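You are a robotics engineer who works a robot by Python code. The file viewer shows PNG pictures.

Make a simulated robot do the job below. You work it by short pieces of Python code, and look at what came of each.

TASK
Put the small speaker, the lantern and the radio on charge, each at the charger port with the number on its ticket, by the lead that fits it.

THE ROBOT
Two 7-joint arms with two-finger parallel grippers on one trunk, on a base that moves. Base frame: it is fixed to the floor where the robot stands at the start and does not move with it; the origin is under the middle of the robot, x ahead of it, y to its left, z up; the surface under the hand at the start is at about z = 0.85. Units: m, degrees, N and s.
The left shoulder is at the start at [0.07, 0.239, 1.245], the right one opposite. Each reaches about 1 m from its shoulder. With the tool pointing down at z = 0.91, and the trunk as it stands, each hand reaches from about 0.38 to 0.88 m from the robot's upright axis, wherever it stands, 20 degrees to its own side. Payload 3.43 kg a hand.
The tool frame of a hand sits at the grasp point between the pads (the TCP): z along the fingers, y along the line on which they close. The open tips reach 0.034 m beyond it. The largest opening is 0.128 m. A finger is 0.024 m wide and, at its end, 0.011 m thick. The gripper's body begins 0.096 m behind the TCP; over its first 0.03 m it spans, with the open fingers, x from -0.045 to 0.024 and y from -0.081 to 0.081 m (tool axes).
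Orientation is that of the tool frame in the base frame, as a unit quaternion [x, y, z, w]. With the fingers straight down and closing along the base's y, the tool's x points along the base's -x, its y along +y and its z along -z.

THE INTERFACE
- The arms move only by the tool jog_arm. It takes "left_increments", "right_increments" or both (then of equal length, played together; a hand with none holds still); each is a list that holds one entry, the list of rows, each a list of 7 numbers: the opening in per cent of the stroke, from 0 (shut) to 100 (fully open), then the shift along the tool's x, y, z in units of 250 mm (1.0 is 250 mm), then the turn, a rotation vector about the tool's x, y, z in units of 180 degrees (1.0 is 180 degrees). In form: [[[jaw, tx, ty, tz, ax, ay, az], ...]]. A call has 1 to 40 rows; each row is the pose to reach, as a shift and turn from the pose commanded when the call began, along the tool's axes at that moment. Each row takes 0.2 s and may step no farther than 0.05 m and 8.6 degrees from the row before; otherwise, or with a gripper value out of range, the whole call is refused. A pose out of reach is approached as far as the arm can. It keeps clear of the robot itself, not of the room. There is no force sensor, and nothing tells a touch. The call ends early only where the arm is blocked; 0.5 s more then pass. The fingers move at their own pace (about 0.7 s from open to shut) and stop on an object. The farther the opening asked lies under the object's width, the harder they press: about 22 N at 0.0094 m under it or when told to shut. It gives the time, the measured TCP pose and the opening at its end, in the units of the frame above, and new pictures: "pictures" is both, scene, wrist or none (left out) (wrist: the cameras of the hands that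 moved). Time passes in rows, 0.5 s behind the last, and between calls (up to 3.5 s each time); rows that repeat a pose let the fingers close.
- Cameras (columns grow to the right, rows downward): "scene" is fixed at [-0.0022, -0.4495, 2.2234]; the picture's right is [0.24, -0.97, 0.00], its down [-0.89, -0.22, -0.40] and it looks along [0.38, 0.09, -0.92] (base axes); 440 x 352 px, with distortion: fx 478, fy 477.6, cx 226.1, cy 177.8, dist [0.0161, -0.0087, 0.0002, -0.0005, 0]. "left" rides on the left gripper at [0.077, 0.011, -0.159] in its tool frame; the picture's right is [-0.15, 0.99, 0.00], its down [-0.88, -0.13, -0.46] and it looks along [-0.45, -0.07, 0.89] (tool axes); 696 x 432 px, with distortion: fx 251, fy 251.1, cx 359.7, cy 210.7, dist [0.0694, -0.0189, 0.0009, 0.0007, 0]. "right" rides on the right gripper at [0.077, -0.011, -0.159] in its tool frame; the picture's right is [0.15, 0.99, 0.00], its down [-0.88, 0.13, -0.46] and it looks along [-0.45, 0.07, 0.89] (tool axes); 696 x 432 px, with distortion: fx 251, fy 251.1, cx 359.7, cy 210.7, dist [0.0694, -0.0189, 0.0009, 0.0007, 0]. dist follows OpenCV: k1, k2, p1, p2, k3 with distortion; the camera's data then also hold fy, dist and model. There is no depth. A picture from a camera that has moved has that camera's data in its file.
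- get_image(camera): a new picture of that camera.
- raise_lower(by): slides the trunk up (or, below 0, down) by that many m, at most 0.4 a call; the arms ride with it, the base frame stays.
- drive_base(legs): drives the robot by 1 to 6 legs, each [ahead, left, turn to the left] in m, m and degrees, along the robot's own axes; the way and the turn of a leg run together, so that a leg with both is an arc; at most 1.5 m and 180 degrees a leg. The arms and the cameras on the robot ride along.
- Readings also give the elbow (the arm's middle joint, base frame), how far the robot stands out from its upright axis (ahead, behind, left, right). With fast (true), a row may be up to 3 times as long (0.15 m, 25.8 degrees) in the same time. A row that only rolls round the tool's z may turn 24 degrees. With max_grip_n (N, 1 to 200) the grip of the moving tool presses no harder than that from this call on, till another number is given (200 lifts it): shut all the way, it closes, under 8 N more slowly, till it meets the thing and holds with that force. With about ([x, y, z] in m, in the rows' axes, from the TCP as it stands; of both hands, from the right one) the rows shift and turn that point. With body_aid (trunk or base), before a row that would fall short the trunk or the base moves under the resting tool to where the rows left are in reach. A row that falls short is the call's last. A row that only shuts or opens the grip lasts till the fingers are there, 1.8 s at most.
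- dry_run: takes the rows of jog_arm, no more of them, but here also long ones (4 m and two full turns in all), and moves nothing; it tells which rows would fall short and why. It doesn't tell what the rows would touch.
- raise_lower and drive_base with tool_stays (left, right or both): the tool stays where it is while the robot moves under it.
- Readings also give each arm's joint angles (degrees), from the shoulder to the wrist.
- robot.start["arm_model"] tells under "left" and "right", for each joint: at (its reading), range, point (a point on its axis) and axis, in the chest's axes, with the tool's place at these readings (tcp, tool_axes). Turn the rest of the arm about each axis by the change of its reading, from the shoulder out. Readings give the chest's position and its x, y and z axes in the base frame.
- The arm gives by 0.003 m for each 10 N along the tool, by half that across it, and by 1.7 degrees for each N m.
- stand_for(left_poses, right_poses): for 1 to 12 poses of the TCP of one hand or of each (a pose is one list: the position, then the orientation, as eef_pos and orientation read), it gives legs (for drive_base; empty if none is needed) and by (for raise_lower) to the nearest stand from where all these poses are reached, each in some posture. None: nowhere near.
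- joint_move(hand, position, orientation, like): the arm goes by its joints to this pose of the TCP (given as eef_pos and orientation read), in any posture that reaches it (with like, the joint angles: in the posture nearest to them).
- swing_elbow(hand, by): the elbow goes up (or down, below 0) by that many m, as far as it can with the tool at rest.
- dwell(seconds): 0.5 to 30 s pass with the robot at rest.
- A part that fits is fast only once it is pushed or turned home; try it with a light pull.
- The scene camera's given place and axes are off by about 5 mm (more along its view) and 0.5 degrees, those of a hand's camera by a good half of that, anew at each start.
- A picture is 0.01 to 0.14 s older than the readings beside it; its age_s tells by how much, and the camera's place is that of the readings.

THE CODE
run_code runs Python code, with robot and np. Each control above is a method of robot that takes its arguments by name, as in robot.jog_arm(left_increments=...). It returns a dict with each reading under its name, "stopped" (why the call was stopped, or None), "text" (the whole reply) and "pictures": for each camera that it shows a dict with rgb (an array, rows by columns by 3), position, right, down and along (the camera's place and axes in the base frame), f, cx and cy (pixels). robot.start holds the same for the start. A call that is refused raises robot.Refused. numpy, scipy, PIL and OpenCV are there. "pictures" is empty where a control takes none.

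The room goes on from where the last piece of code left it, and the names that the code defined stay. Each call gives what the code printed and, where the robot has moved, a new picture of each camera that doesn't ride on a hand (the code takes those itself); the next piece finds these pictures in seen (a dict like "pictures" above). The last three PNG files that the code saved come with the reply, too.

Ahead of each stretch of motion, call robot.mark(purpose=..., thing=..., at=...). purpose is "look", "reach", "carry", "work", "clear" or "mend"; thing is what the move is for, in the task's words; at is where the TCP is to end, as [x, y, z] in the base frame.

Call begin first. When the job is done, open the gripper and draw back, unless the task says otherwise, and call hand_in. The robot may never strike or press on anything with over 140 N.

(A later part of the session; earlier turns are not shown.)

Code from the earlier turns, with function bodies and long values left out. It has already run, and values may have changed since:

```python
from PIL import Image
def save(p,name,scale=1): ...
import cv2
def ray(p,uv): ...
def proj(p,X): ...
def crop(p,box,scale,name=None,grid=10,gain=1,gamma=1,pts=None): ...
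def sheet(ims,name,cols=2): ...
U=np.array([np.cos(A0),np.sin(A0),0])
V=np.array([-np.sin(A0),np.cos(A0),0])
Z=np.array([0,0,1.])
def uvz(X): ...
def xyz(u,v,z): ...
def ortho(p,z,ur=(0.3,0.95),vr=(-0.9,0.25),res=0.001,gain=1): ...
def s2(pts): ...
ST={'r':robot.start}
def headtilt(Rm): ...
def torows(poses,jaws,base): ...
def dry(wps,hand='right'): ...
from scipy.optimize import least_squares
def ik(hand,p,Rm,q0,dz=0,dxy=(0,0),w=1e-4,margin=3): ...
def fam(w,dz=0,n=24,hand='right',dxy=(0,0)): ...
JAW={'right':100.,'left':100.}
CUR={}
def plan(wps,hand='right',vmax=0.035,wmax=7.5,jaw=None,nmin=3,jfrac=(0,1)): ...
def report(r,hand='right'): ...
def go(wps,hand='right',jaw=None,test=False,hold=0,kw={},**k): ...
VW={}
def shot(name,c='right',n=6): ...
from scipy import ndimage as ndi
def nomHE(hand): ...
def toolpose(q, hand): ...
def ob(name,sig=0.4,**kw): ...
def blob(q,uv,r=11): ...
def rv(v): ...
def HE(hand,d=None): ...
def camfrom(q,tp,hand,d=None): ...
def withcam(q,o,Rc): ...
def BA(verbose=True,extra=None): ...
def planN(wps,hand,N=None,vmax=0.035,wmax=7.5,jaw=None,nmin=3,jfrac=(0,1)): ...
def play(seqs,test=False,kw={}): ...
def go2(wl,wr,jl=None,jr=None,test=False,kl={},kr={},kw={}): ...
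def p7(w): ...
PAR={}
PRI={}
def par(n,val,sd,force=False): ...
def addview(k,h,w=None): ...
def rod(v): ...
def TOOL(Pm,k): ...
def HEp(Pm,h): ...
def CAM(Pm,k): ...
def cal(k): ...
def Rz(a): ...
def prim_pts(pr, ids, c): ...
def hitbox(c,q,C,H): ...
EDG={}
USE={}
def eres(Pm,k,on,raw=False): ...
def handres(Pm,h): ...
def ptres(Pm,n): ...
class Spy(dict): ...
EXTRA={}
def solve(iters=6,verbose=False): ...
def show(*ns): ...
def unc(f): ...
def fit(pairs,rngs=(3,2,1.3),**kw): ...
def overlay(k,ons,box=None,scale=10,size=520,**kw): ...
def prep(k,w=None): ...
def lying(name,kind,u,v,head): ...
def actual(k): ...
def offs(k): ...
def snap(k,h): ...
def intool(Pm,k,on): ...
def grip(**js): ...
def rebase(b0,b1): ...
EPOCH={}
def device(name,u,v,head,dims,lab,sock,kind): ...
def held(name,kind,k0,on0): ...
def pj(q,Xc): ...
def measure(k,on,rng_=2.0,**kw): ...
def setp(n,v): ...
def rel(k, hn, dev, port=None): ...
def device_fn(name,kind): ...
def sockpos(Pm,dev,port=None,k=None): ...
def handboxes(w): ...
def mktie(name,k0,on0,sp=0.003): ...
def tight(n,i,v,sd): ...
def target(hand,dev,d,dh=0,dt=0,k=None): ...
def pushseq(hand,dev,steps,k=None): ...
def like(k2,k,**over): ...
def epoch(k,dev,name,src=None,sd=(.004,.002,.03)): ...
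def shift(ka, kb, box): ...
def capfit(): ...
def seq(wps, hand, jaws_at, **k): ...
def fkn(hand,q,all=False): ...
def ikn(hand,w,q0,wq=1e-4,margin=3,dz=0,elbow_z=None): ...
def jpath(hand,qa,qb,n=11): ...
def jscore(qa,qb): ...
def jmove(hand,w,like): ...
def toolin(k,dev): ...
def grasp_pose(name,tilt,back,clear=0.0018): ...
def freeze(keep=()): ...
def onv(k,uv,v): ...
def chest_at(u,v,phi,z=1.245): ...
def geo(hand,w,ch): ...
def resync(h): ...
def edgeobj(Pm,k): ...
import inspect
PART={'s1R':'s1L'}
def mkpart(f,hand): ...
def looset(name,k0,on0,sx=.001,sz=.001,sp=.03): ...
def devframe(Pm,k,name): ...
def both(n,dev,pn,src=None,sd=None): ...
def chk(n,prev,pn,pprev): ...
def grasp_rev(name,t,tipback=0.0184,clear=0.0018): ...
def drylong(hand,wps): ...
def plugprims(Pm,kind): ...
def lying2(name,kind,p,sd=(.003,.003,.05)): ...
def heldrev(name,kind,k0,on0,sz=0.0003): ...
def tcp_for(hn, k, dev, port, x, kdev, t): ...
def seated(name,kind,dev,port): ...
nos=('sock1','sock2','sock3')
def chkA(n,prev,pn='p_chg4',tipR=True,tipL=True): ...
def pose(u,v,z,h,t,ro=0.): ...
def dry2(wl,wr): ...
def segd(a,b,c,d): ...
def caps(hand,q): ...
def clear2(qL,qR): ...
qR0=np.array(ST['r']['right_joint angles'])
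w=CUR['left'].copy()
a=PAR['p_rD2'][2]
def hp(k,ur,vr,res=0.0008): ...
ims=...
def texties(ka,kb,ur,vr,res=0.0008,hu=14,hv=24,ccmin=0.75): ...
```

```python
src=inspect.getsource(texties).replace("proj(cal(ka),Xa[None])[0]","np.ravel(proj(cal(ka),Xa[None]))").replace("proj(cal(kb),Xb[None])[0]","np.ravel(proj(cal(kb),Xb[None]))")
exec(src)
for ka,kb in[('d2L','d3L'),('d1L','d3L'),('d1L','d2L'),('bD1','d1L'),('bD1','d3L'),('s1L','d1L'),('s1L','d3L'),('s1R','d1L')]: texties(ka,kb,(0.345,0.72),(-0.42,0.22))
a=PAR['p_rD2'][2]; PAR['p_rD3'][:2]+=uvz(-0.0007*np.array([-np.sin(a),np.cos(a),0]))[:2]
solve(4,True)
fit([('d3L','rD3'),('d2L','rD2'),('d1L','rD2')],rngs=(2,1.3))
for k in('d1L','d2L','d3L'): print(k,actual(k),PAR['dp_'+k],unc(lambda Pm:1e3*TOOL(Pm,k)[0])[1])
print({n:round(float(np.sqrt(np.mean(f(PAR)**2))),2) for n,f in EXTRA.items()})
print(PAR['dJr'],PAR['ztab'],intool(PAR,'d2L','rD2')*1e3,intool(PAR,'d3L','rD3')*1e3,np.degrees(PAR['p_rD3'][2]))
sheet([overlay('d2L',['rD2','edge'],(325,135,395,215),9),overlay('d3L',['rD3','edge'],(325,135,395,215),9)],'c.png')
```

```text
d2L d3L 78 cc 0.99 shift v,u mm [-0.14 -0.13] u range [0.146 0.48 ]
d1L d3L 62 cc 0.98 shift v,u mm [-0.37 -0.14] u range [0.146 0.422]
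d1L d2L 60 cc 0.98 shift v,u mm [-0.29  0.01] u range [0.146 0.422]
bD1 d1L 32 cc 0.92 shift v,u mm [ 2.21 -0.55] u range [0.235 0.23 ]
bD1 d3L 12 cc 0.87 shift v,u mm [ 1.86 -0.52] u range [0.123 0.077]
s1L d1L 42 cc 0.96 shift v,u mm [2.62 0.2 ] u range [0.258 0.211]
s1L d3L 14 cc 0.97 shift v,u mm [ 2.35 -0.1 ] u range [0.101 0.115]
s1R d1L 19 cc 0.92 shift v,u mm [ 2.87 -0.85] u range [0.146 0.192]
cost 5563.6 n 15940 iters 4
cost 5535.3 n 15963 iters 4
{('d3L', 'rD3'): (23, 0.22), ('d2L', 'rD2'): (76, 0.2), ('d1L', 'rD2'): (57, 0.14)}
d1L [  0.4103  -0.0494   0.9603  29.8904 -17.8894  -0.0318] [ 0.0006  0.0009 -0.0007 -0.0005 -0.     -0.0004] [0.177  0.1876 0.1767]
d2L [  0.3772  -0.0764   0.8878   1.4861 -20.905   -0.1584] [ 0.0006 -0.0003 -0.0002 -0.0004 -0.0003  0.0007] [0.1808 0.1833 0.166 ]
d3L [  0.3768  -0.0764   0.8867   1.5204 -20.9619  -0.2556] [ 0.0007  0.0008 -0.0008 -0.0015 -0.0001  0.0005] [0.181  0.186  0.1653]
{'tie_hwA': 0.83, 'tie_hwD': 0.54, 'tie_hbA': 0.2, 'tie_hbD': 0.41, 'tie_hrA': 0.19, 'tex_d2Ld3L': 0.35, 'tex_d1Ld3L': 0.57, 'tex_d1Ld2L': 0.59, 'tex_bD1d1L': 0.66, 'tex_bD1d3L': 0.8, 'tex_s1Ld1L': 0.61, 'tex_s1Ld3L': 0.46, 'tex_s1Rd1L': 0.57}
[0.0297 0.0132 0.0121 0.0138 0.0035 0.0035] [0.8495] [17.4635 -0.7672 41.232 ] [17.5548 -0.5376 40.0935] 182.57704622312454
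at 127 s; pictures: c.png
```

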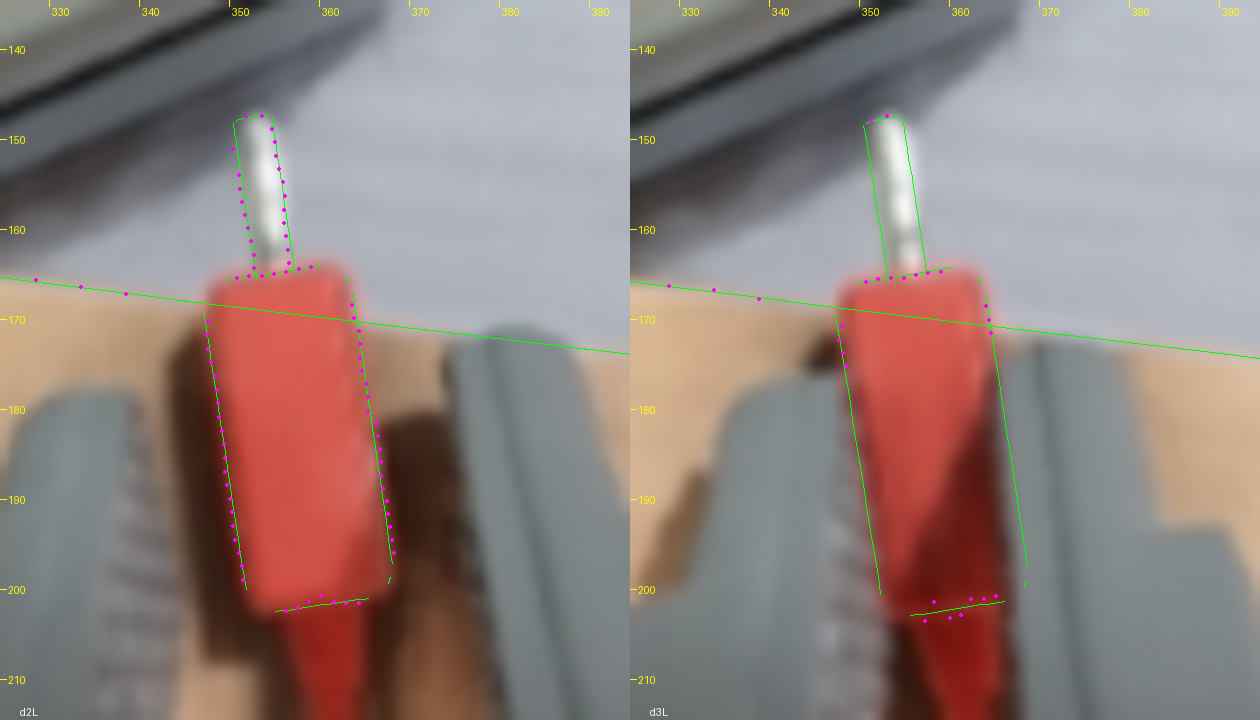

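```python
heldrev('hrD','Jr','d3L','rD3',sz=0.00025); PRI['h_hrD'][1][5]=0.01
EPOCH['d1R','chg']='p_chg7'
wD=tcp_for('hrD','d3L','rad',None,-0.027,'d1R',21); wD[2]+=0.0006; print(wD,uvz(sockpos(PAR,'rad')[0]),PAR['p_rad'],PAR['s_rad'],PAR['l_rad'])
CUR['right']=np.r_[CUR['right'][:5],0.]
def backstop(gap,yc=0.025,ro=17,tr=-2,k=None):
    O,Ro=devframe(PAR,k,'rad'); h=np.degrees(np.arctan2(Ro[1,0],Ro[0,0]))+0.4; Rt=pose(0,0,0,h,tr,ro)[1]
    tip=O+Ro@np.array([PAR['d_rad'][0]+0.012+gap,yc,0.040]); return np.r_[uvz(tip-0.034*Rt[:,2]),h,tr,ro]
wB=backstop(0.0045); print(wB)
WL=[(0.388,-0.078,0.925,3,-21),(0.42,-0.16,0.94,35,-21),(0.44,-0.30,0.95,72,-21),(0.42,-0.44,0.96,100,-21),(0.43,-0.59,0.95,135,-21),(0.47,-0.662,0.932,161,-21),tuple(wD)]
WR=[(0.70,-0.705,1.02,-12.6,-1,10),(0.696,-0.695,0.96,wB[3],-2,16),tuple(wB)]
for w in WL: print(np.round(geo('left',w,ST['r']),3))
for w in WR: print(np.round(geo('right',w,ST['r']),3))
go2(WL,WR,test=True)
for x in(wD[0],wD[0]+0.034):
    qL,e=ikn('left',(x,)+tuple(wD[1:]),[90,-12,-105,80,-105,76,110],elbow_z=1.24)
    for ez in(1.18,1.28):
        qR,e=ikn('right',tuple(wB),qR0,elbow_z=ez); print(np.round(qR),round(e,4),np.round(uvz(fkn('right',qR,True)[2][3]),3),clear2(qL,qR))
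wP=wD.copy(); wP[0]+=0.036; print(dry2(WL+[tuple(wP)],WR))
```

```text
[  0.5143  -0.6724   0.9257 167.216  -21.    ] [ 0.572  -0.6707  0.894 ] [ 0.5728 -0.706  -0.2231] [-0.0005  0.0445  0.004   0.004 ] [0.0358 0.0845 0.0328 0.0337]
[  0.6902  -0.6884   0.922  -12.384   -2.      17.    ]
[ 0.368 74.971 -0.391]
[ 0.364 68.642 -0.429]
[ 0.343 49.703 -0.518]
[ 0.358 23.004 -0.558]
[ 0.486 -2.693 -0.548]
[  0.596 -14.34   -0.556]
[  0.635 -15.559  -0.558]
[ 0.719 16.063 -0.81 ]
[ 0.725 15.83  -0.809]
[ 0.724 16.057 -0.809]
27 rows: every row is in reach
[  79.   20.  -81.   49.  -84.   85. -169.] 0.0004 [ 0.367 -0.807  1.173] [(0.019, 'wrist', 'fore'), (0.024, 'fore', 'fore'), (0.027, 'cam', 'fore')]
[  83.   21.  -92.   50.  -75.   80. -169.] 0.0021 [ 0.368 -0.811  1.196] [(0.026, 'wrist', 'fore'), (0.031, 'fore', 'fore'), (0.033, 'cam', 'fore')]
[  79.   20.  -81.   49.  -84.   85. -169.] 0.0004 [ 0.367 -0.807  1.173] [(0.014, 'wrist', 'fore'), (0.019, 'fore', 'fore'), (0.021, 'cam', 'fore')]
[  83.   21.  -92.   50.  -75.   80. -169.] 0.0021 [ 0.368 -0.811  1.196] [(0.019, 'wrist', 'fore'), (0.023, 'cam', 'cam'), (0.024, 'fore', 'fore')]
every row is in reach
at 127 s; pictures: scene
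```

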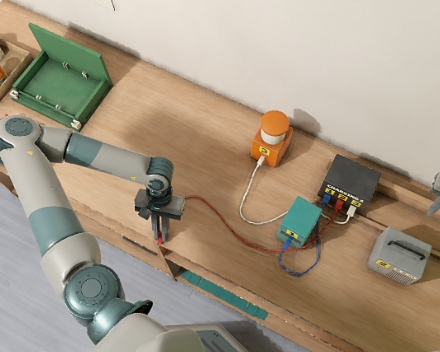

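```python
robot.mark(purpose='carry',thing='red lead, pin end, to the radio; right hand behind the radio',at=[float(x) for x in xyz(*wD[:3])])
N=len(planN(WL,'left')[0]); Wl,Jl=planN(WL,'left',N); Wr,Jr=planN(WR,'right',14)
Wr=np.r_[[CUR['right']]*(N-14-5),Wr,[Wr[-1]]*5]; Jr=np.full(N,JAW['right'])
r=play({'left':(Wl,Jl),'right':(Wr,Jr)})
if r:
    print(uvz(r['right_elbow']))
    snap('e1L','left'); snap('e1R','right'); PART['e1R']='e1L'; save(VW['e1L'],'a.png',2); save(VW['e1R'],'b.png',2)
```

```text
t=134.0 stopped None | meas uvz [ 0.5138 -0.6713  0.9231] head/tilt/roll [167.07 -21.2   -0.2 ] | cmd [  0.5143  -0.6724   0.9257 167.216  -21.    ] | grip 0.0121 | q [78.8, -10.3, -92.0, 81.4, -121.3, 94.9, 107.1] elbow [0.3897, -0.4432, 1.165] chest z 1.244
t=134.0 stopped None | meas uvz [ 0.6894 -0.6909  0.9222] head/tilt/roll [-12.54  -2.38  17.34] | cmd [  0.6902  -0.6884   0.922  -12.384   -2.      17.    ] | grip 0.0206 | q [81.2, 21.0, -86.6, 51.1, -79.3, 83.2, -168.1] elbow [0.1561, -0.8833, 1.1842] chest z 1.244
[ 0.3652 -0.8193  1.1842]
at 134 s; pictures: scene, a.png, b.png
```

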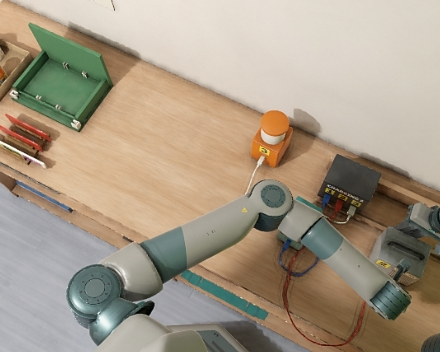

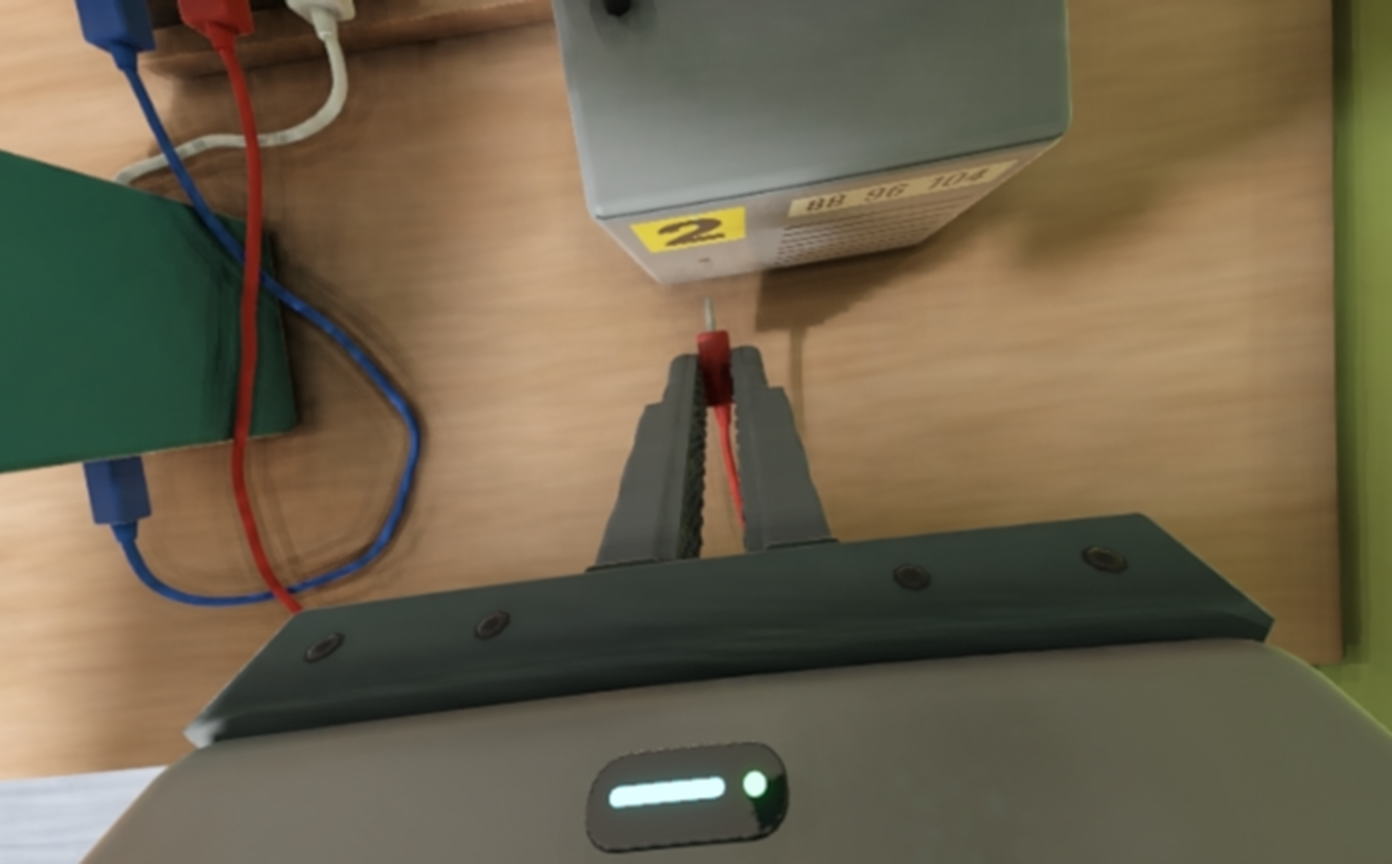

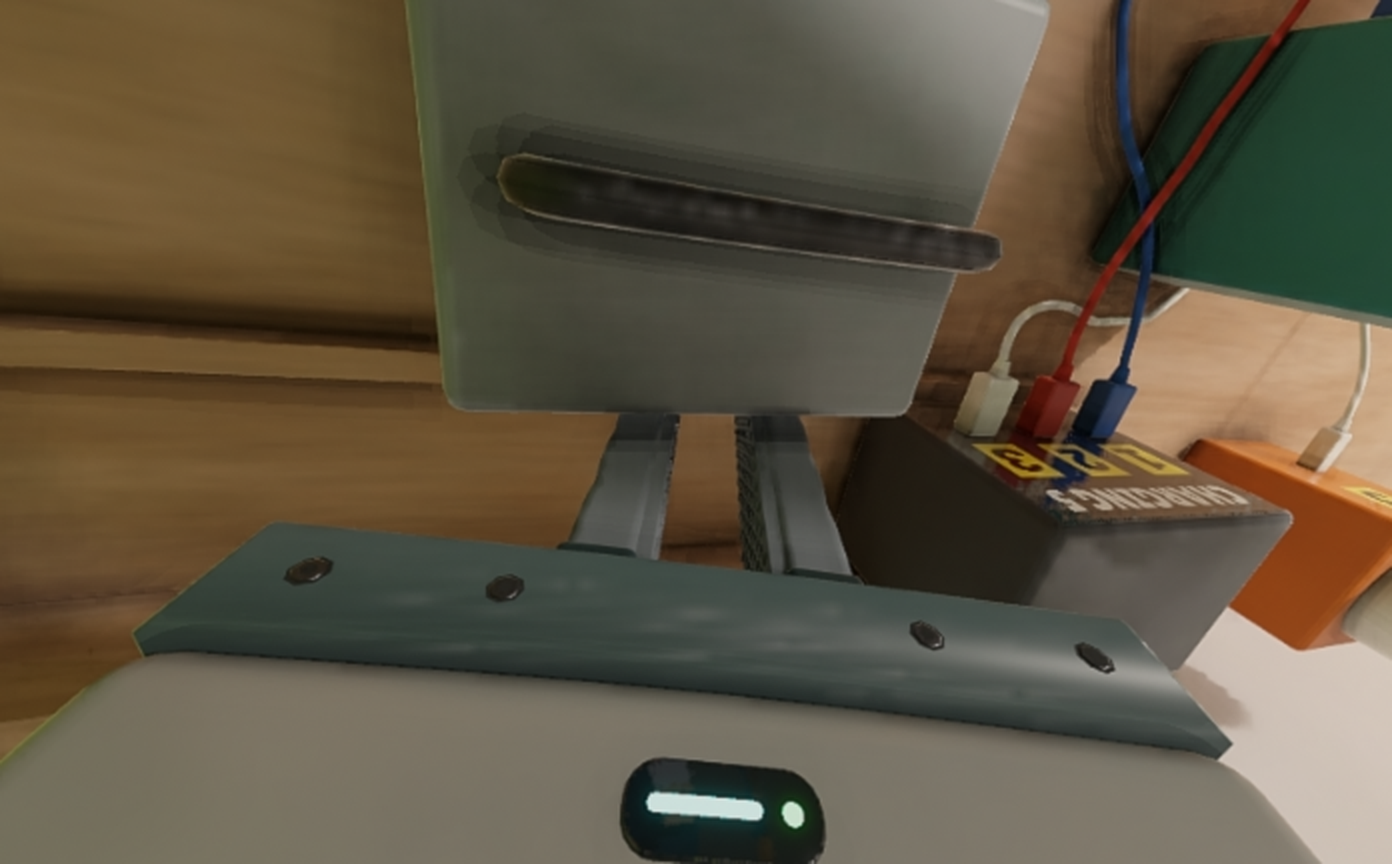

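```python
for k in('e1L','e1R'): EPOCH[k,'chg']='p_chg7'; EPOCH[k,'lan']='p_lanF'; EPOCH[k,'spk']='p_spkF'
# the radio's ticket and socket were half hidden in the views from the speaker: leave them out there
for k in('s1L','s2L','s3L','s4L','s5L','s6L','s7L'):
    USE[k,'rad']=(('lab',),()); EDG[k,'rad'].pop('lab',None)
USE['e1L','rad']=((('body',6),('body',7)),()); USE['e1L','spk']=(('sock','lab'),()); USE['e1R','rad']=(('sock','lab'),()); USE['e1R','chg']=(nos+(('body',6),('body',7)),('pB','pW')); USE['e1R','spk']=(('sock','lab'),())
sheet([overlay('e1L',['rad','hrD'],(310,90,390,210),7,gain=1.3),overlay('e1L',['rad','spk'],(0,0,696,300),1),overlay('e1R',['rad','spk','chg'],(190,0,696,340),1),crop(VW['e1L'],(330,115,380,175),14,gain=1.3)],'c.png')
snap('S13','scene'); ortho(cal('S13'),0.853,(0.25,0.8),(-0.85,-0.2),0.001).save('a.png')
```

```text
at 134 s; pictures: c.png, a.png
```

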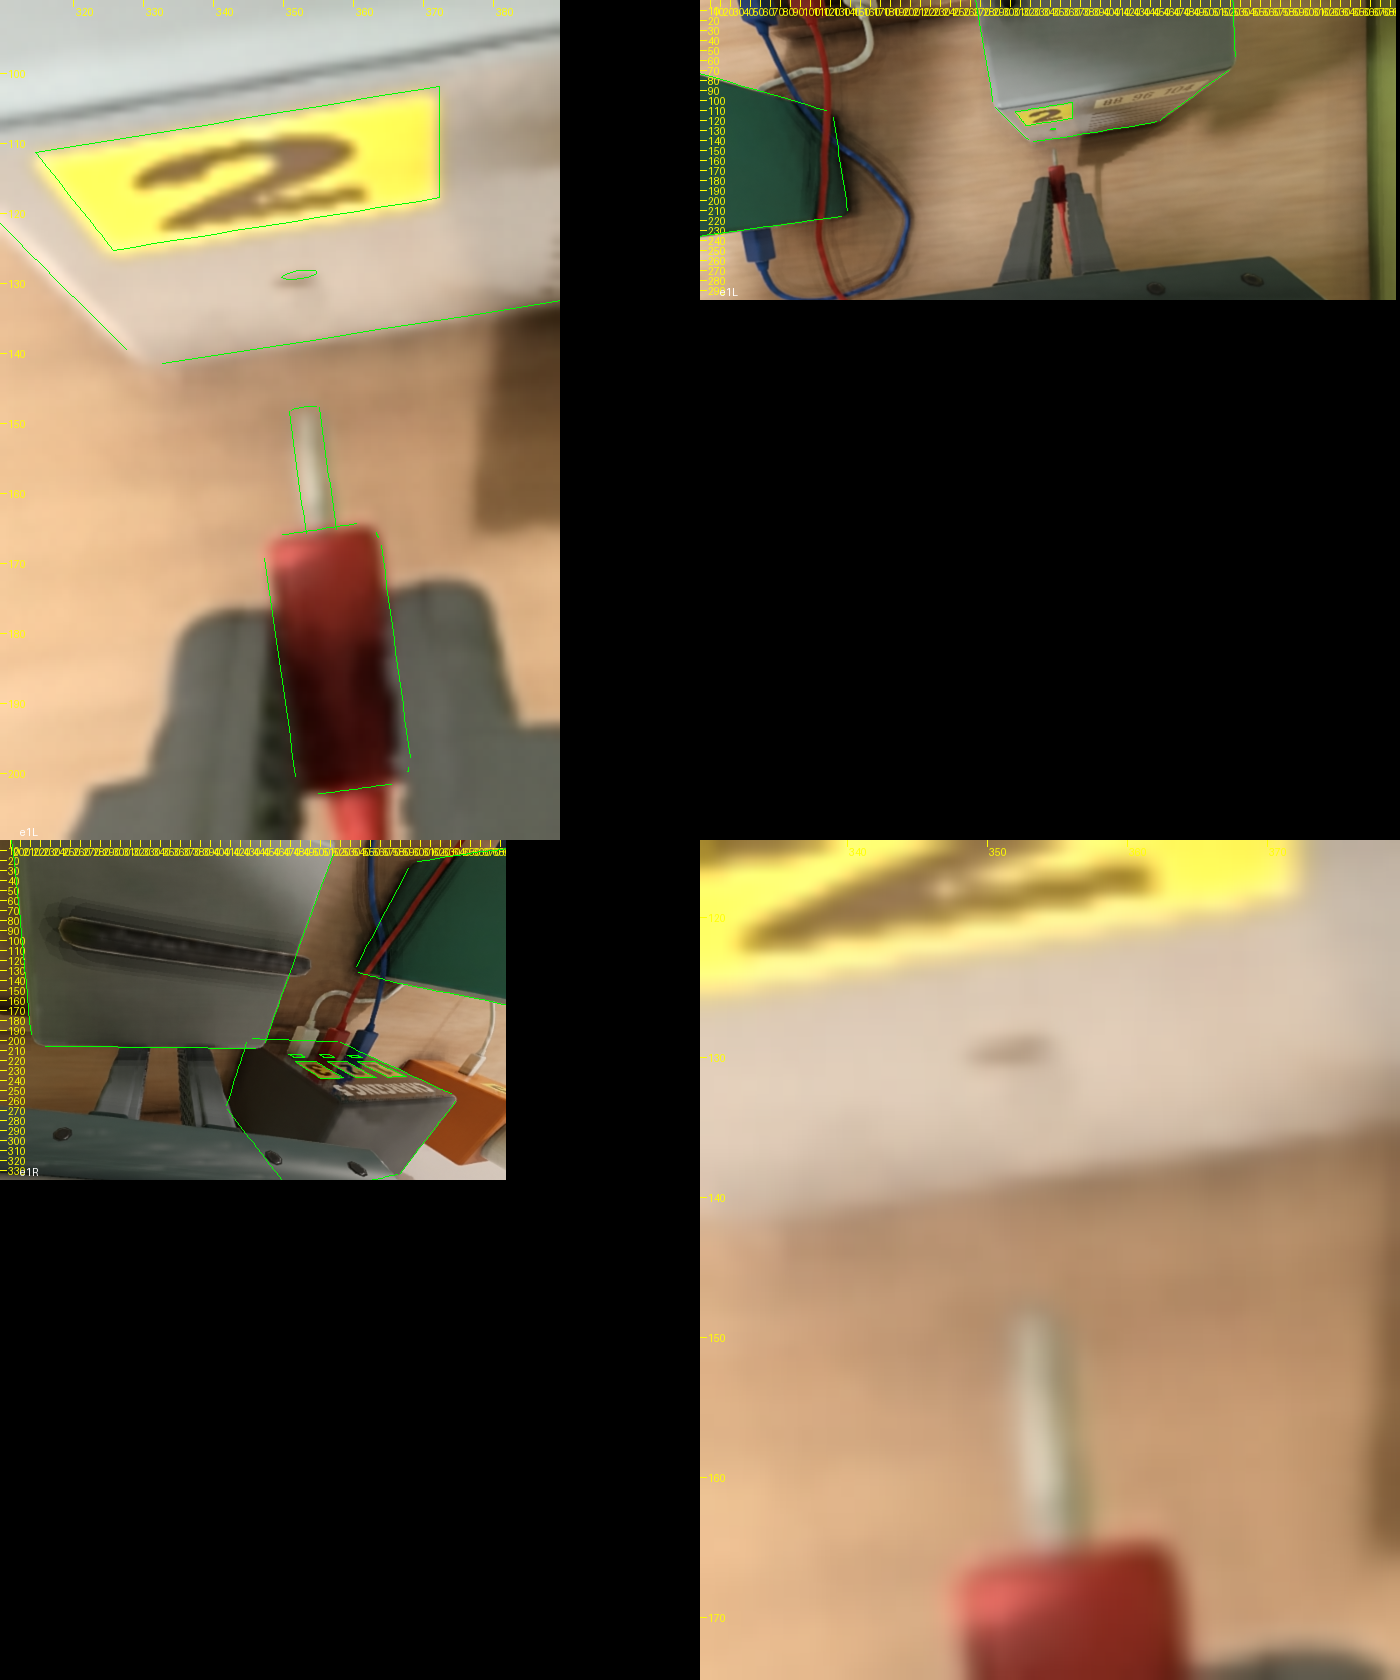

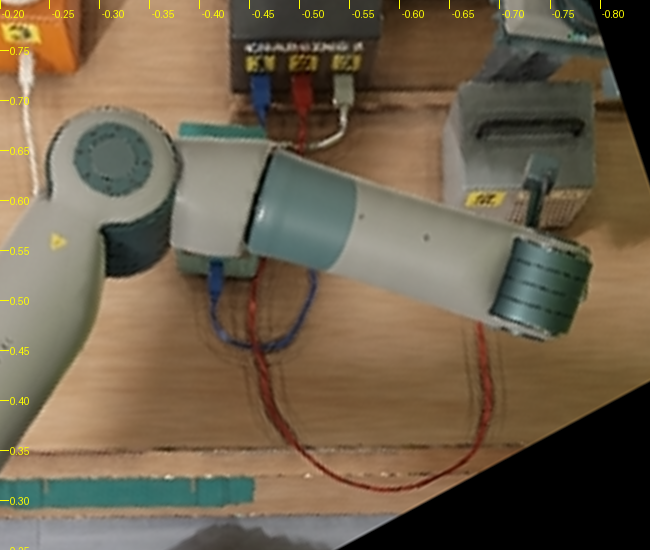

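```python
def spot(k,c,rx=5,ry=3):
    I=np.asarray(VW[k]['rgb'],float).mean(2); x0,y0=int(round(c[0])),int(round(c[1])); ys,xs=np.mgrid[y0-ry:y0+ry+1,x0-rx:x0+rx+1]; P=I[ys,xs]
    def m(p):
        a,cx,cy,sx,sy,th,b0,b1,b2=p; dx,dy=xs-cx,ys-cy; u_=dx*np.cos(th)+dy*np.sin(th); v_=-dx*np.sin(th)+dy*np.cos(th)
        return (b0+b1*dx+b2*dy-a*np.exp(-.5*(u_**2/sx**2+v_**2/sy**2))-P).ravel()
    s=least_squares(m,[P.mean()-P.min(),c[0],c[1],1.8,0.9,-0.15,np.median(P),0,0]); return s.x
USE['e1L','rad']=((('body',6),('body',7),'sock'),())
USE['e1L','hrD']=((('tip',0),('tip',1)),())
for ka,kb in[('e1L','s1L'),('e1L','s1R'),('e1L','r1R'),('e1L','t1L'),('e1L','t5L'),('e1L','d1L'),('e1R','t5L'),('e1R','e1L'),('t1L','s1R'),('t5L','d1L'),('t5L','s1R'),('t1L','t5L'),('r3L','r2L'),('r3L','r1L'),('r3L','bD1'),('r3L','d1L')]:
    try: texties(ka,kb,(0.345,0.88),(-0.93,0.1))
    except Exception as e: print(ka,kb,e)
fit([('e1L','rad'),('e1L','spk'),('e1R','rad'),('e1R','chg'),('e1R','spk'),('e1L','hrD')],rngs=(3,2,1.3))
print({n:round(float(np.sqrt(np.mean(f(PAR)**2))),2) for n,f in EXTRA.items()})
for n in['p_rad','d_rad','l_rad','s_rad','h_hrD','dp_e1L','dp_e1R','ztab']: print(n,PAR[n])
S_=sockpos(PAR,'rad')[0]
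for k in('e1L','s1L','s2L','s7L','i1R','j0R'):
    c=np.ravel(proj(cal(k),S_[None])); s=spot(k,c,*((5,3) if k=='e1L' else (4,4))); O,Ro=devframe(PAR,k,'rad'); o=np.array(cal(k)['position']); d=ray(cal(k),s[1:3]); X=o+d*((O-o)@Ro[:,0])/(d@Ro[:,0]); print(k,c,s[:5],'on face mm',Ro.T@(X-O)*1e3)
r_=rel('e1L','hrD','rad'); toolin('e1R','rad'); print(np.round(offs('e1L')*[1e3,1e3,1e3,1,1],2),np.round(offs('e1R')*[1e3,1e3,1e3,1,1],2)); rel('t5L','hrA','chg',2); print(PAR['q_pB'],PAR['q_pW'])
sheet([overlay('e1L',['rad','hrD'],(310,90,390,210),7,gain=1.3),overlay('e1L',['rad'],(270,0,545,150),3),overlay('e1R',['rad','spk','chg'],(190,0,696,340),1)],'c.png')
```

```text
e1L s1L 33 cc 0.92 shift v,u mm [-0.13 -0.23] u range [0.202 0.557]
e1L s1R 8 cc 0.94 shift v,u mm [ 0.27 -0.33] u range [0.067 0.038]
e1L r1R 17 cc 0.96 shift v,u mm [-0.35 -0.38] u range [0.078 0.326]
e1L t1L 1 cc 0.77 shift v,u mm [ 2.99 -0.33] u range [0. 0.]
e1L t5L none
e1L d1L 4 cc 0.96 shift v,u mm [-1.32 -0.17] u range [0.034 0.019]
e1R t5L 20 cc 0.96 shift v,u mm [ 0.63 -0.41] u range [0.056 0.134]
e1R e1L none
t1L s1R 16 cc 0.98 shift v,u mm [-0.47  0.31] u range [0.056 0.038]
t5L d1L 33 cc 0.95 shift v,u mm [1.  0.2] u range [0.146 0.211]
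t5L s1R 18 cc 0.98 shift v,u mm [-0.16  0.21] u range [0.067 0.058]
t1L t5L 54 cc 0.98 shift v,u mm [-0.29  0.01] u range [0.179 0.461]
r3L r2L 112 cc 0.99 shift v,u mm [-0.19  0.19] u range [0.291 0.154]
r3L r1L 121 cc 0.98 shift v,u mm [-0.25  0.13] u range [0.302 0.154]
r3L bD1 101 cc 0.96 shift v,u mm [-1.34  0.52] u range [0.179 0.134]
r3L d1L 2 cc 0.85 shift v,u mm [-1.39  0.74] u range [0.011 0.   ]
cost 6010.0 n 17483 iters 1
{('e1L', 'rad'): (137, 0.13), ('e1L', 'spk'): (55, 0.5), ('e1R', 'rad'): (64, 0.18), ('e1R', 'chg'): (255, 0.09), ('e1R', 'spk'): (75, 0.16), ('e1L', 'hrD'): (21, 0.14)}
{'tie_hwA': 0.84, 'tie_hwD': 0.54, 'tie_hbA': 0.21, 'tie_hbD': 0.41, 'tie_hrA': 0.97, 'tex_d2Ld3L': 0.35, 'tex_d1Ld3L': 0.57, 'tex_d1Ld2L': 0.59, 'tex_bD1d1L': 0.66, 'tex_bD1d3L': 0.85, 'tex_s1Ld1L': 0.56, 'tex_s1Ld3L': 0.47, 'tex_s1Rd1L': 0.47, 'tie_hrD': 0.29, 'tex_e1Ls1L': 0.8, 'tex_e1Ls1R': 0.94, 'tex_e1Lr1R': 0.86, 'tex_e1Lt1L': 2.18, 'tex_e1Ld1L': 1.14, 'tex_e1Rt5L': 1.0, 'tex_t1Ls1R': 0.55, 'tex_t5Ld1L': 1.02, 'tex_t5Ls1R': 0.53, 'tex_t1Lt5L': 0.66, 'tex_r3Lr2L': 0.33, 'tex_r3Lr1L': 0.57, 'tex_r3LbD1': 0.66, 'tex_r3Ld1L': 0.6}
p_rad [ 0.5727 -0.706  -0.2235]
d_rad [0.1    0.1253 0.1101]
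l_rad [0.0362 0.085  0.0327 0.0336]
s_rad [-0.0007  0.0445  0.004   0.004 ]
h_hrD [ 0.0173 -0.0003  0.04    0.001   0.0002  0.0005]
dp_e1L [ 0.0005 -0.0001  0.0001  0.0009  0.001   0.0003]
dp_e1R [ 0.     -0.0001 -0.0001 -0.0004  0.0003 -0.0005]
ztab [0.8496]
e1L [352.2498 129.3954] [ 34.7693 352.0603 129.7136   1.8948   0.8727] on face mm [-0.     35.6484 43.4787]
s1L [155.908  287.1652] [ 85.1699 155.595  287.5436   1.7356   0.9286] on face mm [-0.     35.2606 44.9064]
s2L [144.7454 278.4888] [ 91.8244 144.27   278.3858   1.8163   0.9298] on face mm [-0.     34.692  44.2194]
s7L [139.3947 274.4294] [ 93.0412 139.1973 274.0609   1.843    0.9152] on face mm [ 0.     34.862  43.9425]
i1R [137.4998  31.3169] [ 45.7473 137.4732  30.8045   3.7221   0.8211] on face mm [ 0.     34.7904 43.5033]
j0R [241.8336  22.2613] [ 27.8783 242.2254  22.1085   1.6625   0.5771] on face mm [ 0.     35.4588 43.6102]
e1L hrD in rad None mm/deg [-27.99   1.4   -1.42   0.27  -0.15  -0.08] sd [0.1  0.17 0.31 0.23 0.43 0.55]
tcp in rad [117.   12.5  71.5] heading diff 0.21
[-0.94  1.62 -2.03 -0.14 -0.13] [-0.82 -2.66 -0.91 -0.21 -0.34]
t5L hrA in chg 2 mm/deg [-0.1  -0.1   0.63  0.15  0.22 -0.07] sd [0.07 0.07 0.25 0.22 0.41 0.19]
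[ 0.0009  0.0004  0.0004 -0.0029  0.0005  0.012 ] [ 0.0008  0.      0.0003  0.0009 -0.0027 -0.0136]
at 134 s; pictures: c.png
```

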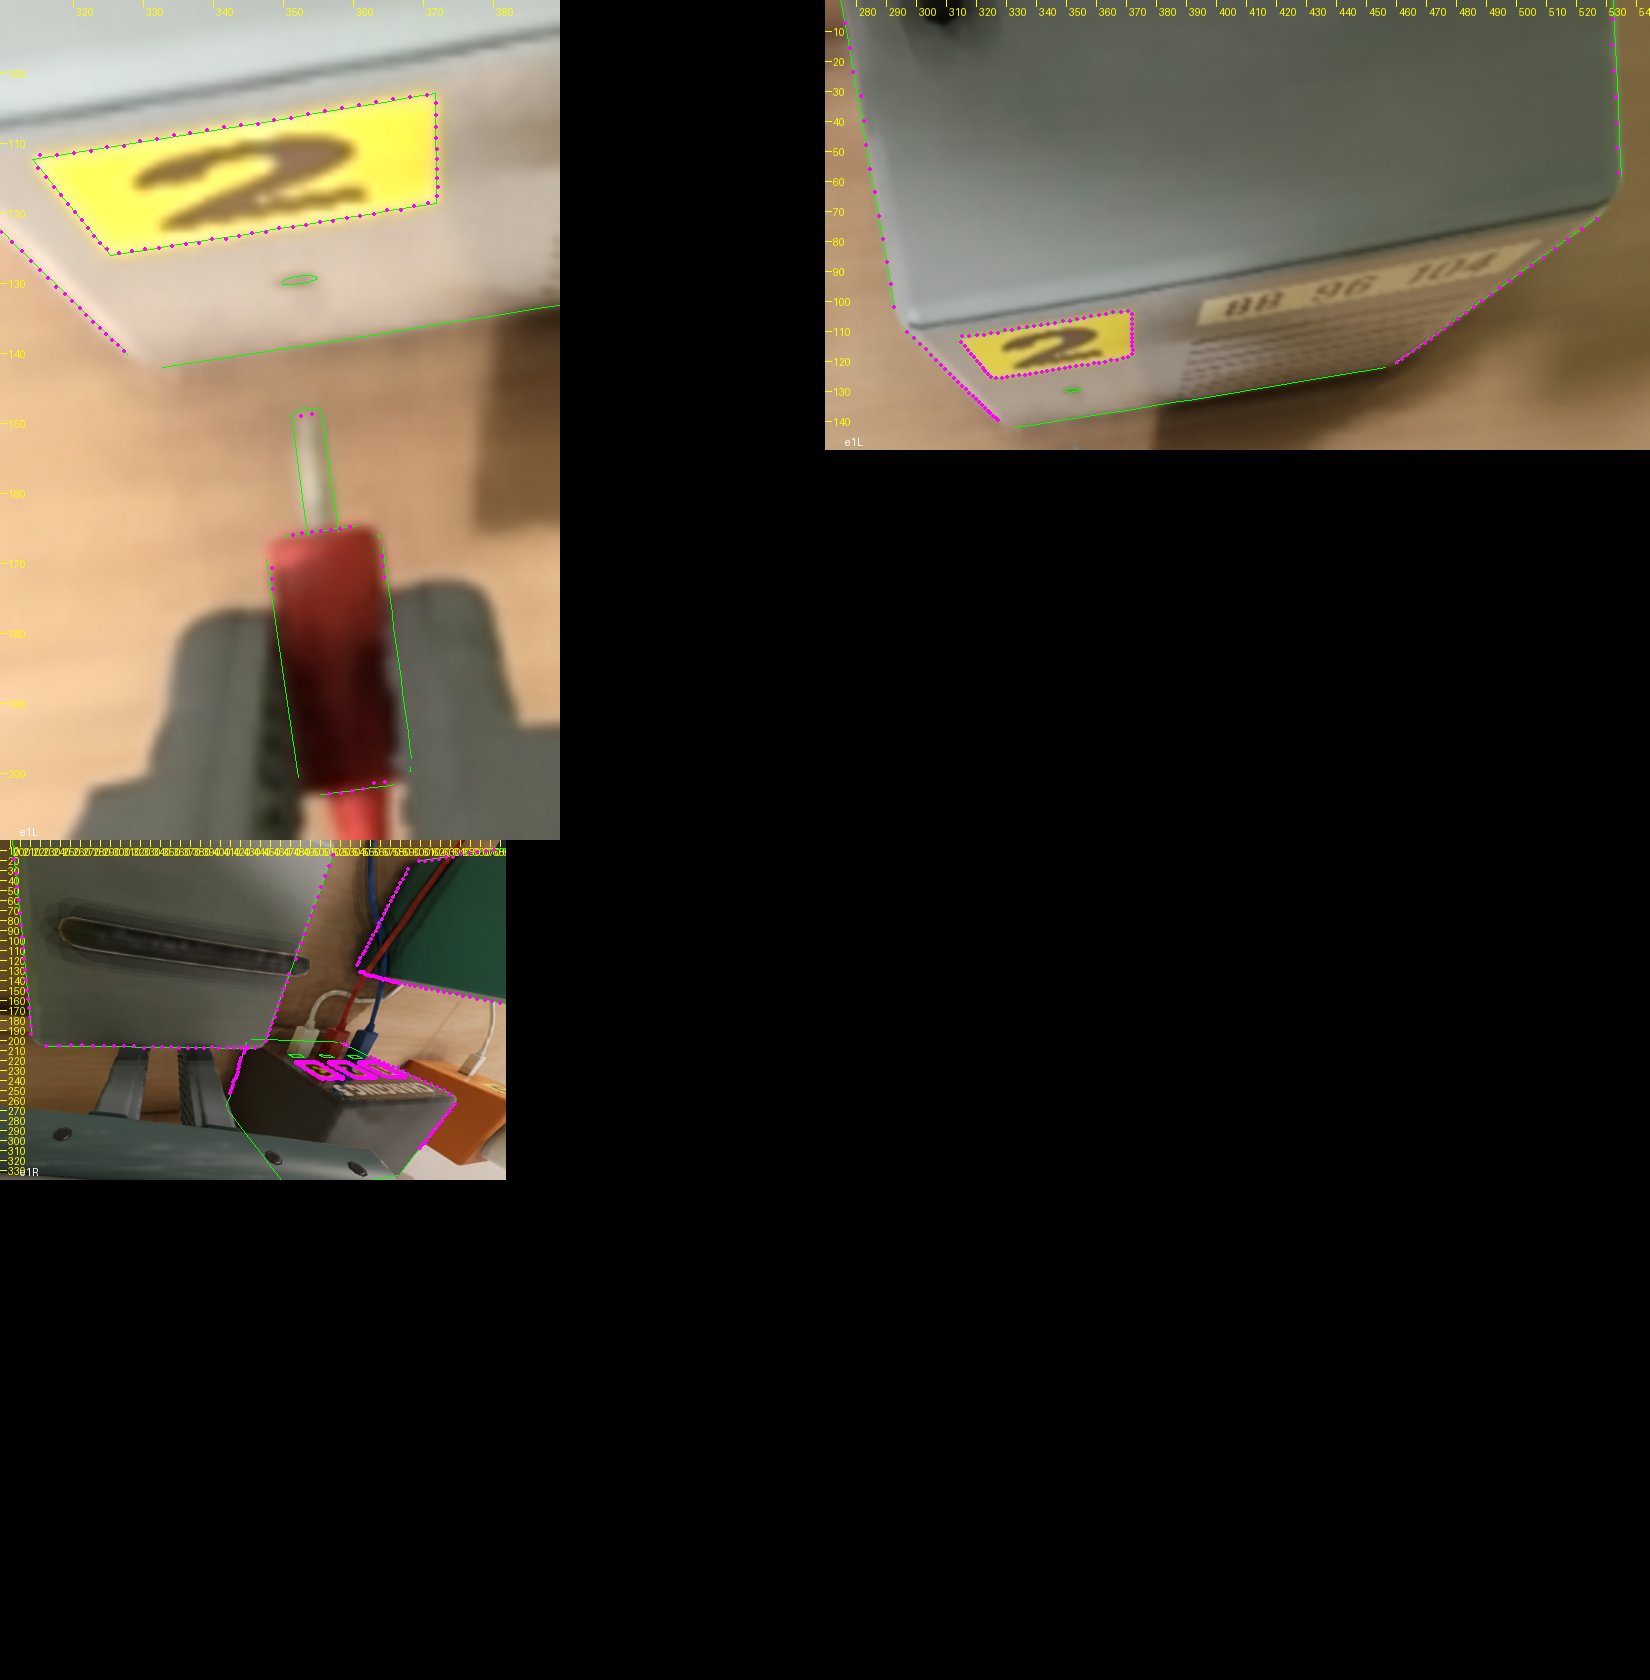

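```python
EXTRA.pop('tex_e1Lt1L',None)
robot.mark(purpose='work',thing='red lead pin into the radio',at=[float(x) for x in xyz(*target('left','rad',[28,-1.2,2.2],k='e1L')[:3])])
r=play({'left':pushseq('left','rad',[[3,-0.6,1.2],[7.5,-1.0,2.0],[11.0,-1.0,2.0]],k='e1L'),'right':pushseq('right','rad',[[-1,0,0],[-2,0,0],[-2.8,0,0]],k='e1L')})
def chkD(n,prev,pn,tip=True,lab=True,six=False):
    snap(n+'L','left'); snap(n+'R','right'); PART[n+'R']=n+'L'
    p=PAR[EPOCH.get((prev+'L','rad'),'p_rad')]
    if pn not in PAR:
        if six: par(pn,np.r_[p[:3],0,0,0],[.002,.001,.01,.0002,.002,.004])
        else: par(pn,p[:3],[.001,.0005,.005])
    for k in(n+'L',n+'R'): EPOCH[k,'rad']=pn; EPOCH[k,'chg']='p_chg7'; EPOCH[k,'spk']='p_spkF'
    prs=like(n+'L',prev+'L')+like(n+'R',prev+'R')
    if not lab: USE[n+'L','rad']=((('body',6),('body',7),'sock','lab'),())
    USE[n+'L','hrD']=((('tip',0),('tip',1)),()) if tip else (('tip',),()); prs.append((n+'L','hrD'))
    fit(prs,rngs=(4,3))
    for ka,kb in[(n+'L','e1L'),(n+'R','e1R')]: texties(ka,kb,(0.345,0.88),(-0.93,-0.3))
    fit(prs,rngs=(2,1.3))
    print(PAR['h_hrD'],EXTRA['tie_hrD'](PAR),PAR[pn],PAR['p_rad']); r_=rel(n+'L','hrD','rad'); toolin(n+'R','rad'); print(np.round(offs(n+'L')*[1e3,1e3,1e3,1,1],2),PAR['dp_'+n+'L'],np.round(offs(n+'R')*[1e3,1e3,1e3,1,1],2))
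    sheet([overlay(n+'L',['rad','hrD'],(310,110,390,210),7,gain=1.3),crop(VW[n+'L'],(330,130,380,180),14,gain=1.3),overlay(n+'L',['rad'],(270,0,545,180),3),overlay(n+'R',['rad','spk','chg'],(190,0,696,340),1)],'c.png')
chkD('e2','e1','p_rad2')
```

```text
t=135.1 stopped None | meas uvz [ 0.5243 -0.6716  0.9269] head/tilt/roll [167.09 -21.07  -0.3 ] | cmd [  0.5253  -0.6732   0.9277 167.216  -21.    ] | grip 0.0121 | q [79.2, -10.2, -91.8, 79.7, -121.1, 94.2, 105.4] elbow [0.3918, -0.4474, 1.1683] chest z 1.244
t=135.1 stopped None | meas uvz [ 0.6875 -0.6911  0.921 ] head/tilt/roll [-12.66  -2.4   17.34] | cmd [  0.6874  -0.6885   0.922  -12.384   -2.      17.    ] | grip 0.0206 | q [81.1, 21.5, -86.6, 52.1, -79.4, 83.0, -167.6] elbow [0.1545, -0.8814, 1.1849] chest z 1.244
cost 6336.3 n 18096 iters 2
{('e2L', 'rad'): (138, 0.2), ('e2L', 'spk'): (59, 0.37), ('e2R', 'rad'): (66, 0.16), ('e2R', 'chg'): (256, 0.09), ('e2R', 'spk'): (75, 0.3), ('e2L', 'hrD'): (21, 0.15)}
e2L e1L 122 cc 0.97 shift v,u mm [ 0.09 -0.17] u range [0.269 0.576]
e2R e1R 30 cc 0.98 shift v,u mm [-0.28  0.02] u range [0.179 0.557]
cost 6326.5 n 18394 iters 1
{('e2L', 'rad'): (138, 0.17), ('e2L', 'spk'): (57, 0.38), ('e2R', 'rad'): (66, 0.16), ('e2R', 'chg'): (255, 0.09), ('e2R', 'spk'): (72, 0.15), ('e2L', 'hrD'): (21, 0.15)}
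[ 0.0173 -0.0003  0.04    0.0019  0.0005  0.0013] [-0.4398 -0.615  -0.0471] [ 0.5726 -0.7059 -0.2265] [ 0.5727 -0.706  -0.2235]
e2L hrD in rad None mm/deg [-16.68  -0.5    1.01   0.34  -0.11   0.14] sd [0.08 0.15 0.31 0.23 0.42 0.53]
tcp in rad [114.6  12.4  70.4] heading diff 0.35
[-0.52  0.87 -1.51 -0.13 -0.1 ] [-0.0002 -0.0012 -0.0001 -0.0005 -0.0003  0.0007] [-0.42 -2.93 -1.95 -0.25 -0.36]
at 135 s; pictures: scene, c.png
```

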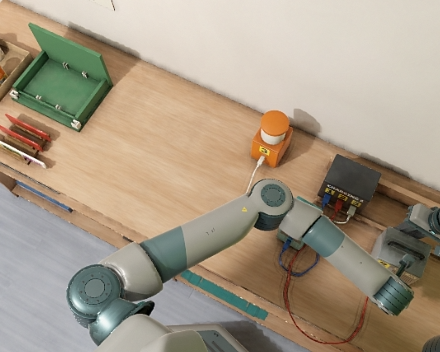

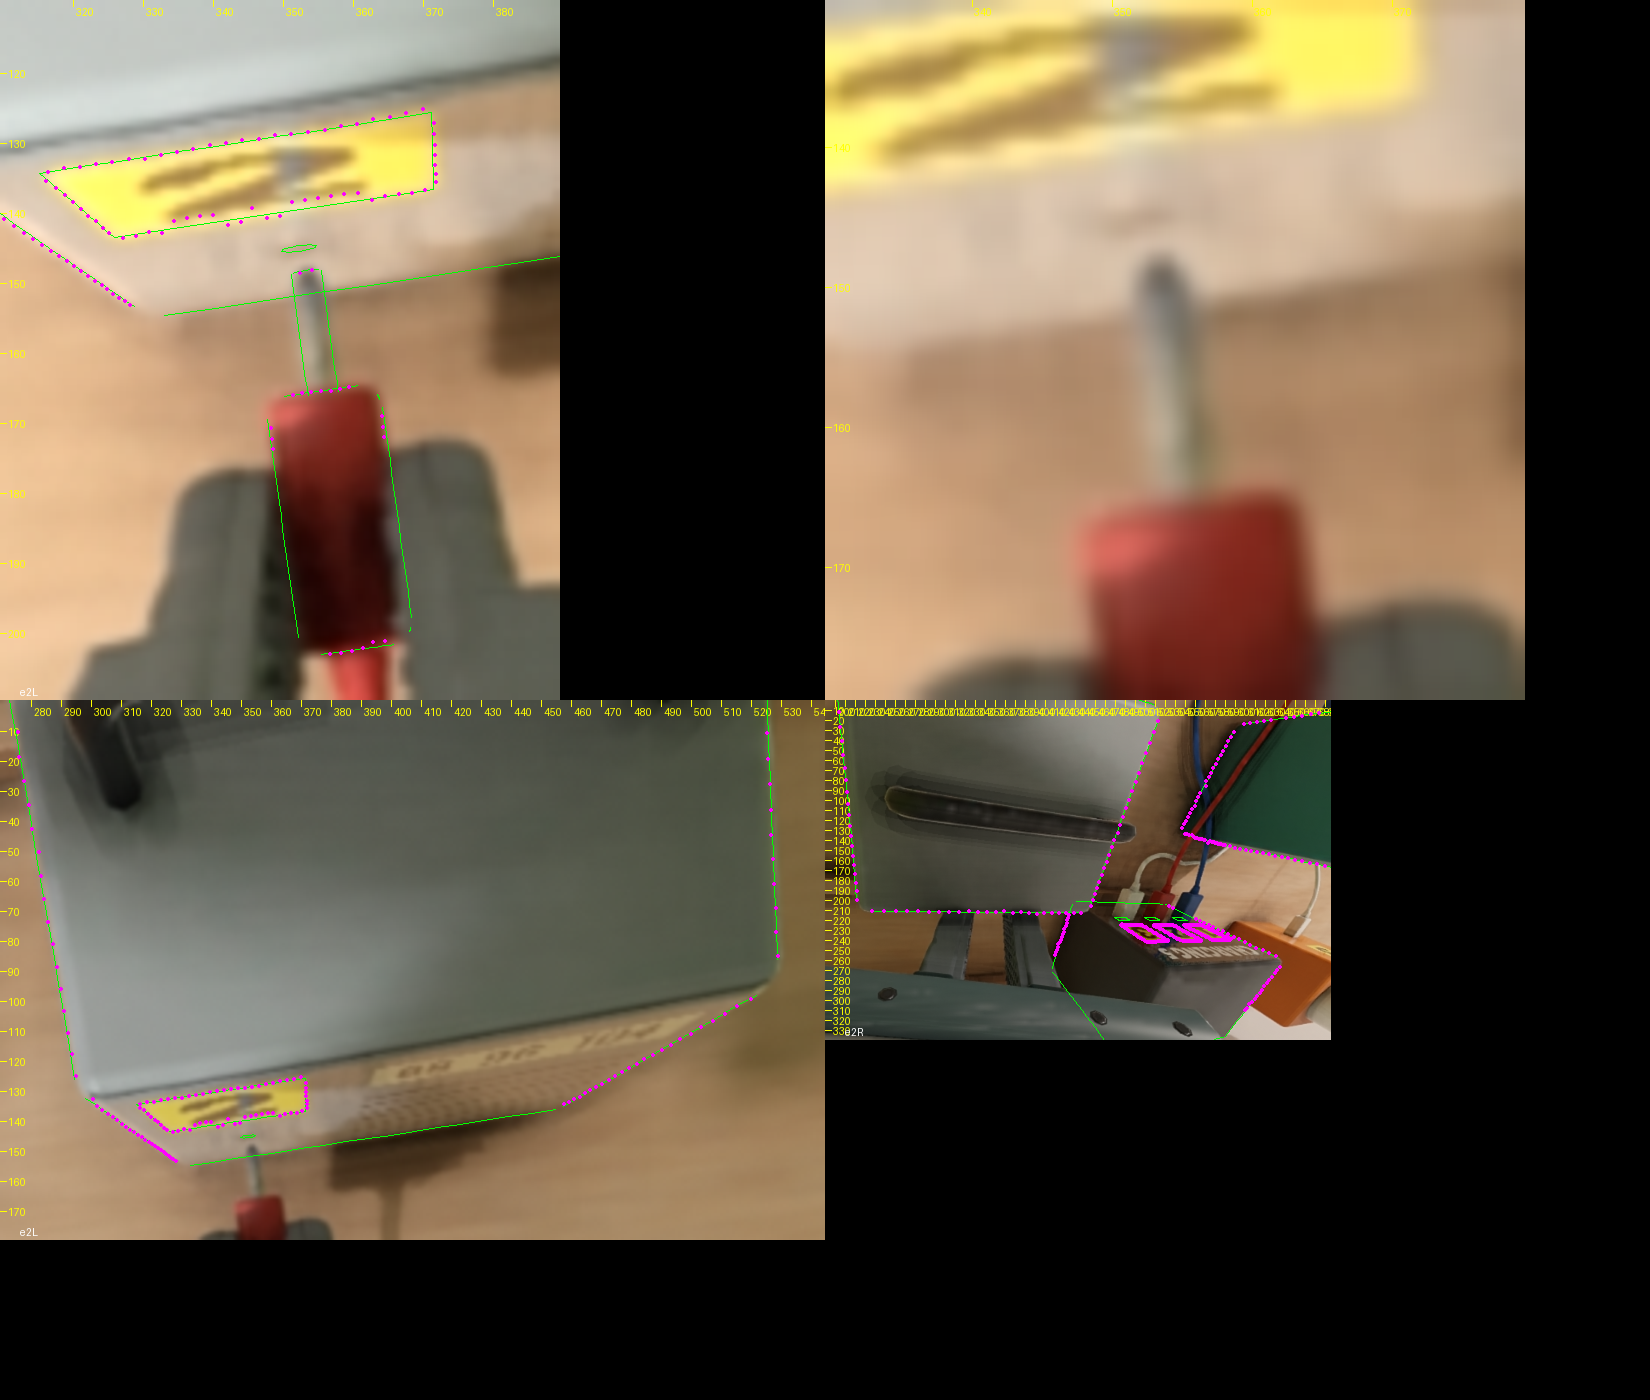

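```python
r=play({'left':pushseq('left','rad',[[0.8,0.35,-0.15],[2,0.35,-0.15],[4.5,0.35,-0.15],[7.5,0.35,-0.15]],k='e2L')})
chkD('e3','e2','p_rad3',tip=False,lab=False)
```

```text
t=136.3 stopped None | meas uvz [ 0.5319 -0.6726  0.9262] head/tilt/roll [166.97 -20.73  -0.28] | cmd [  0.5328  -0.6727   0.9275 167.216  -21.    ] | grip 0.0121 | q [79.2, -10.1, -91.6, 78.4, -120.8, 93.6, 104.1] elbow [0.3918, -0.4474, 1.1683] chest z 1.2439
cost 6576.8 n 18942 iters 3
{('e3L', 'rad'): (75, 0.21), ('e3L', 'spk'): (59, 0.4), ('e3R', 'rad'): (66, 0.16), ('e3R', 'chg'): (254, 0.08), ('e3R', 'spk'): (75, 0.28), ('e3L', 'hrD'): (19, 0.23)}
e3L e1L 115 cc 0.97 shift v,u mm [ 0.26 -0.05] u range [0.269 0.576]
e3R e1R 29 cc 0.98 shift v,u mm [-0.08 -0.05] u range [0.179 0.557]
cost 6587.5 n 19218 iters 1
{('e3L', 'rad'): (68, 0.14), ('e3L', 'spk'): (57, 0.35), ('e3R', 'rad'): (66, 0.15), ('e3R', 'chg'): (253, 0.08), ('e3R', 'spk'): (73, 0.18), ('e3L', 'hrD'): (19, 0.23)}
[ 0.0173 -0.0003  0.0401  0.0027  0.0004  0.0024] [-0.4029 -0.8559 -0.036 ] [ 0.5742 -0.7076 -0.221 ] [ 0.5726 -0.7059 -0.2237]
e3L hrD in rad None mm/deg [-10.86   0.57   0.46   0.45   0.28  -0.13] sd [0.08 0.14 0.32 0.23 0.42 0.52]
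tcp in rad [113.5  13.8  71. ] heading diff 0.07
[-0.64 -0.29 -1.63 -0.14  0.29] [-0.     -0.0007 -0.0001  0.0002  0.0001  0.001 ] [-0.08 -2.68 -1.34 -0.21 -0.24]
at 136 s; pictures: scene, c.png
```

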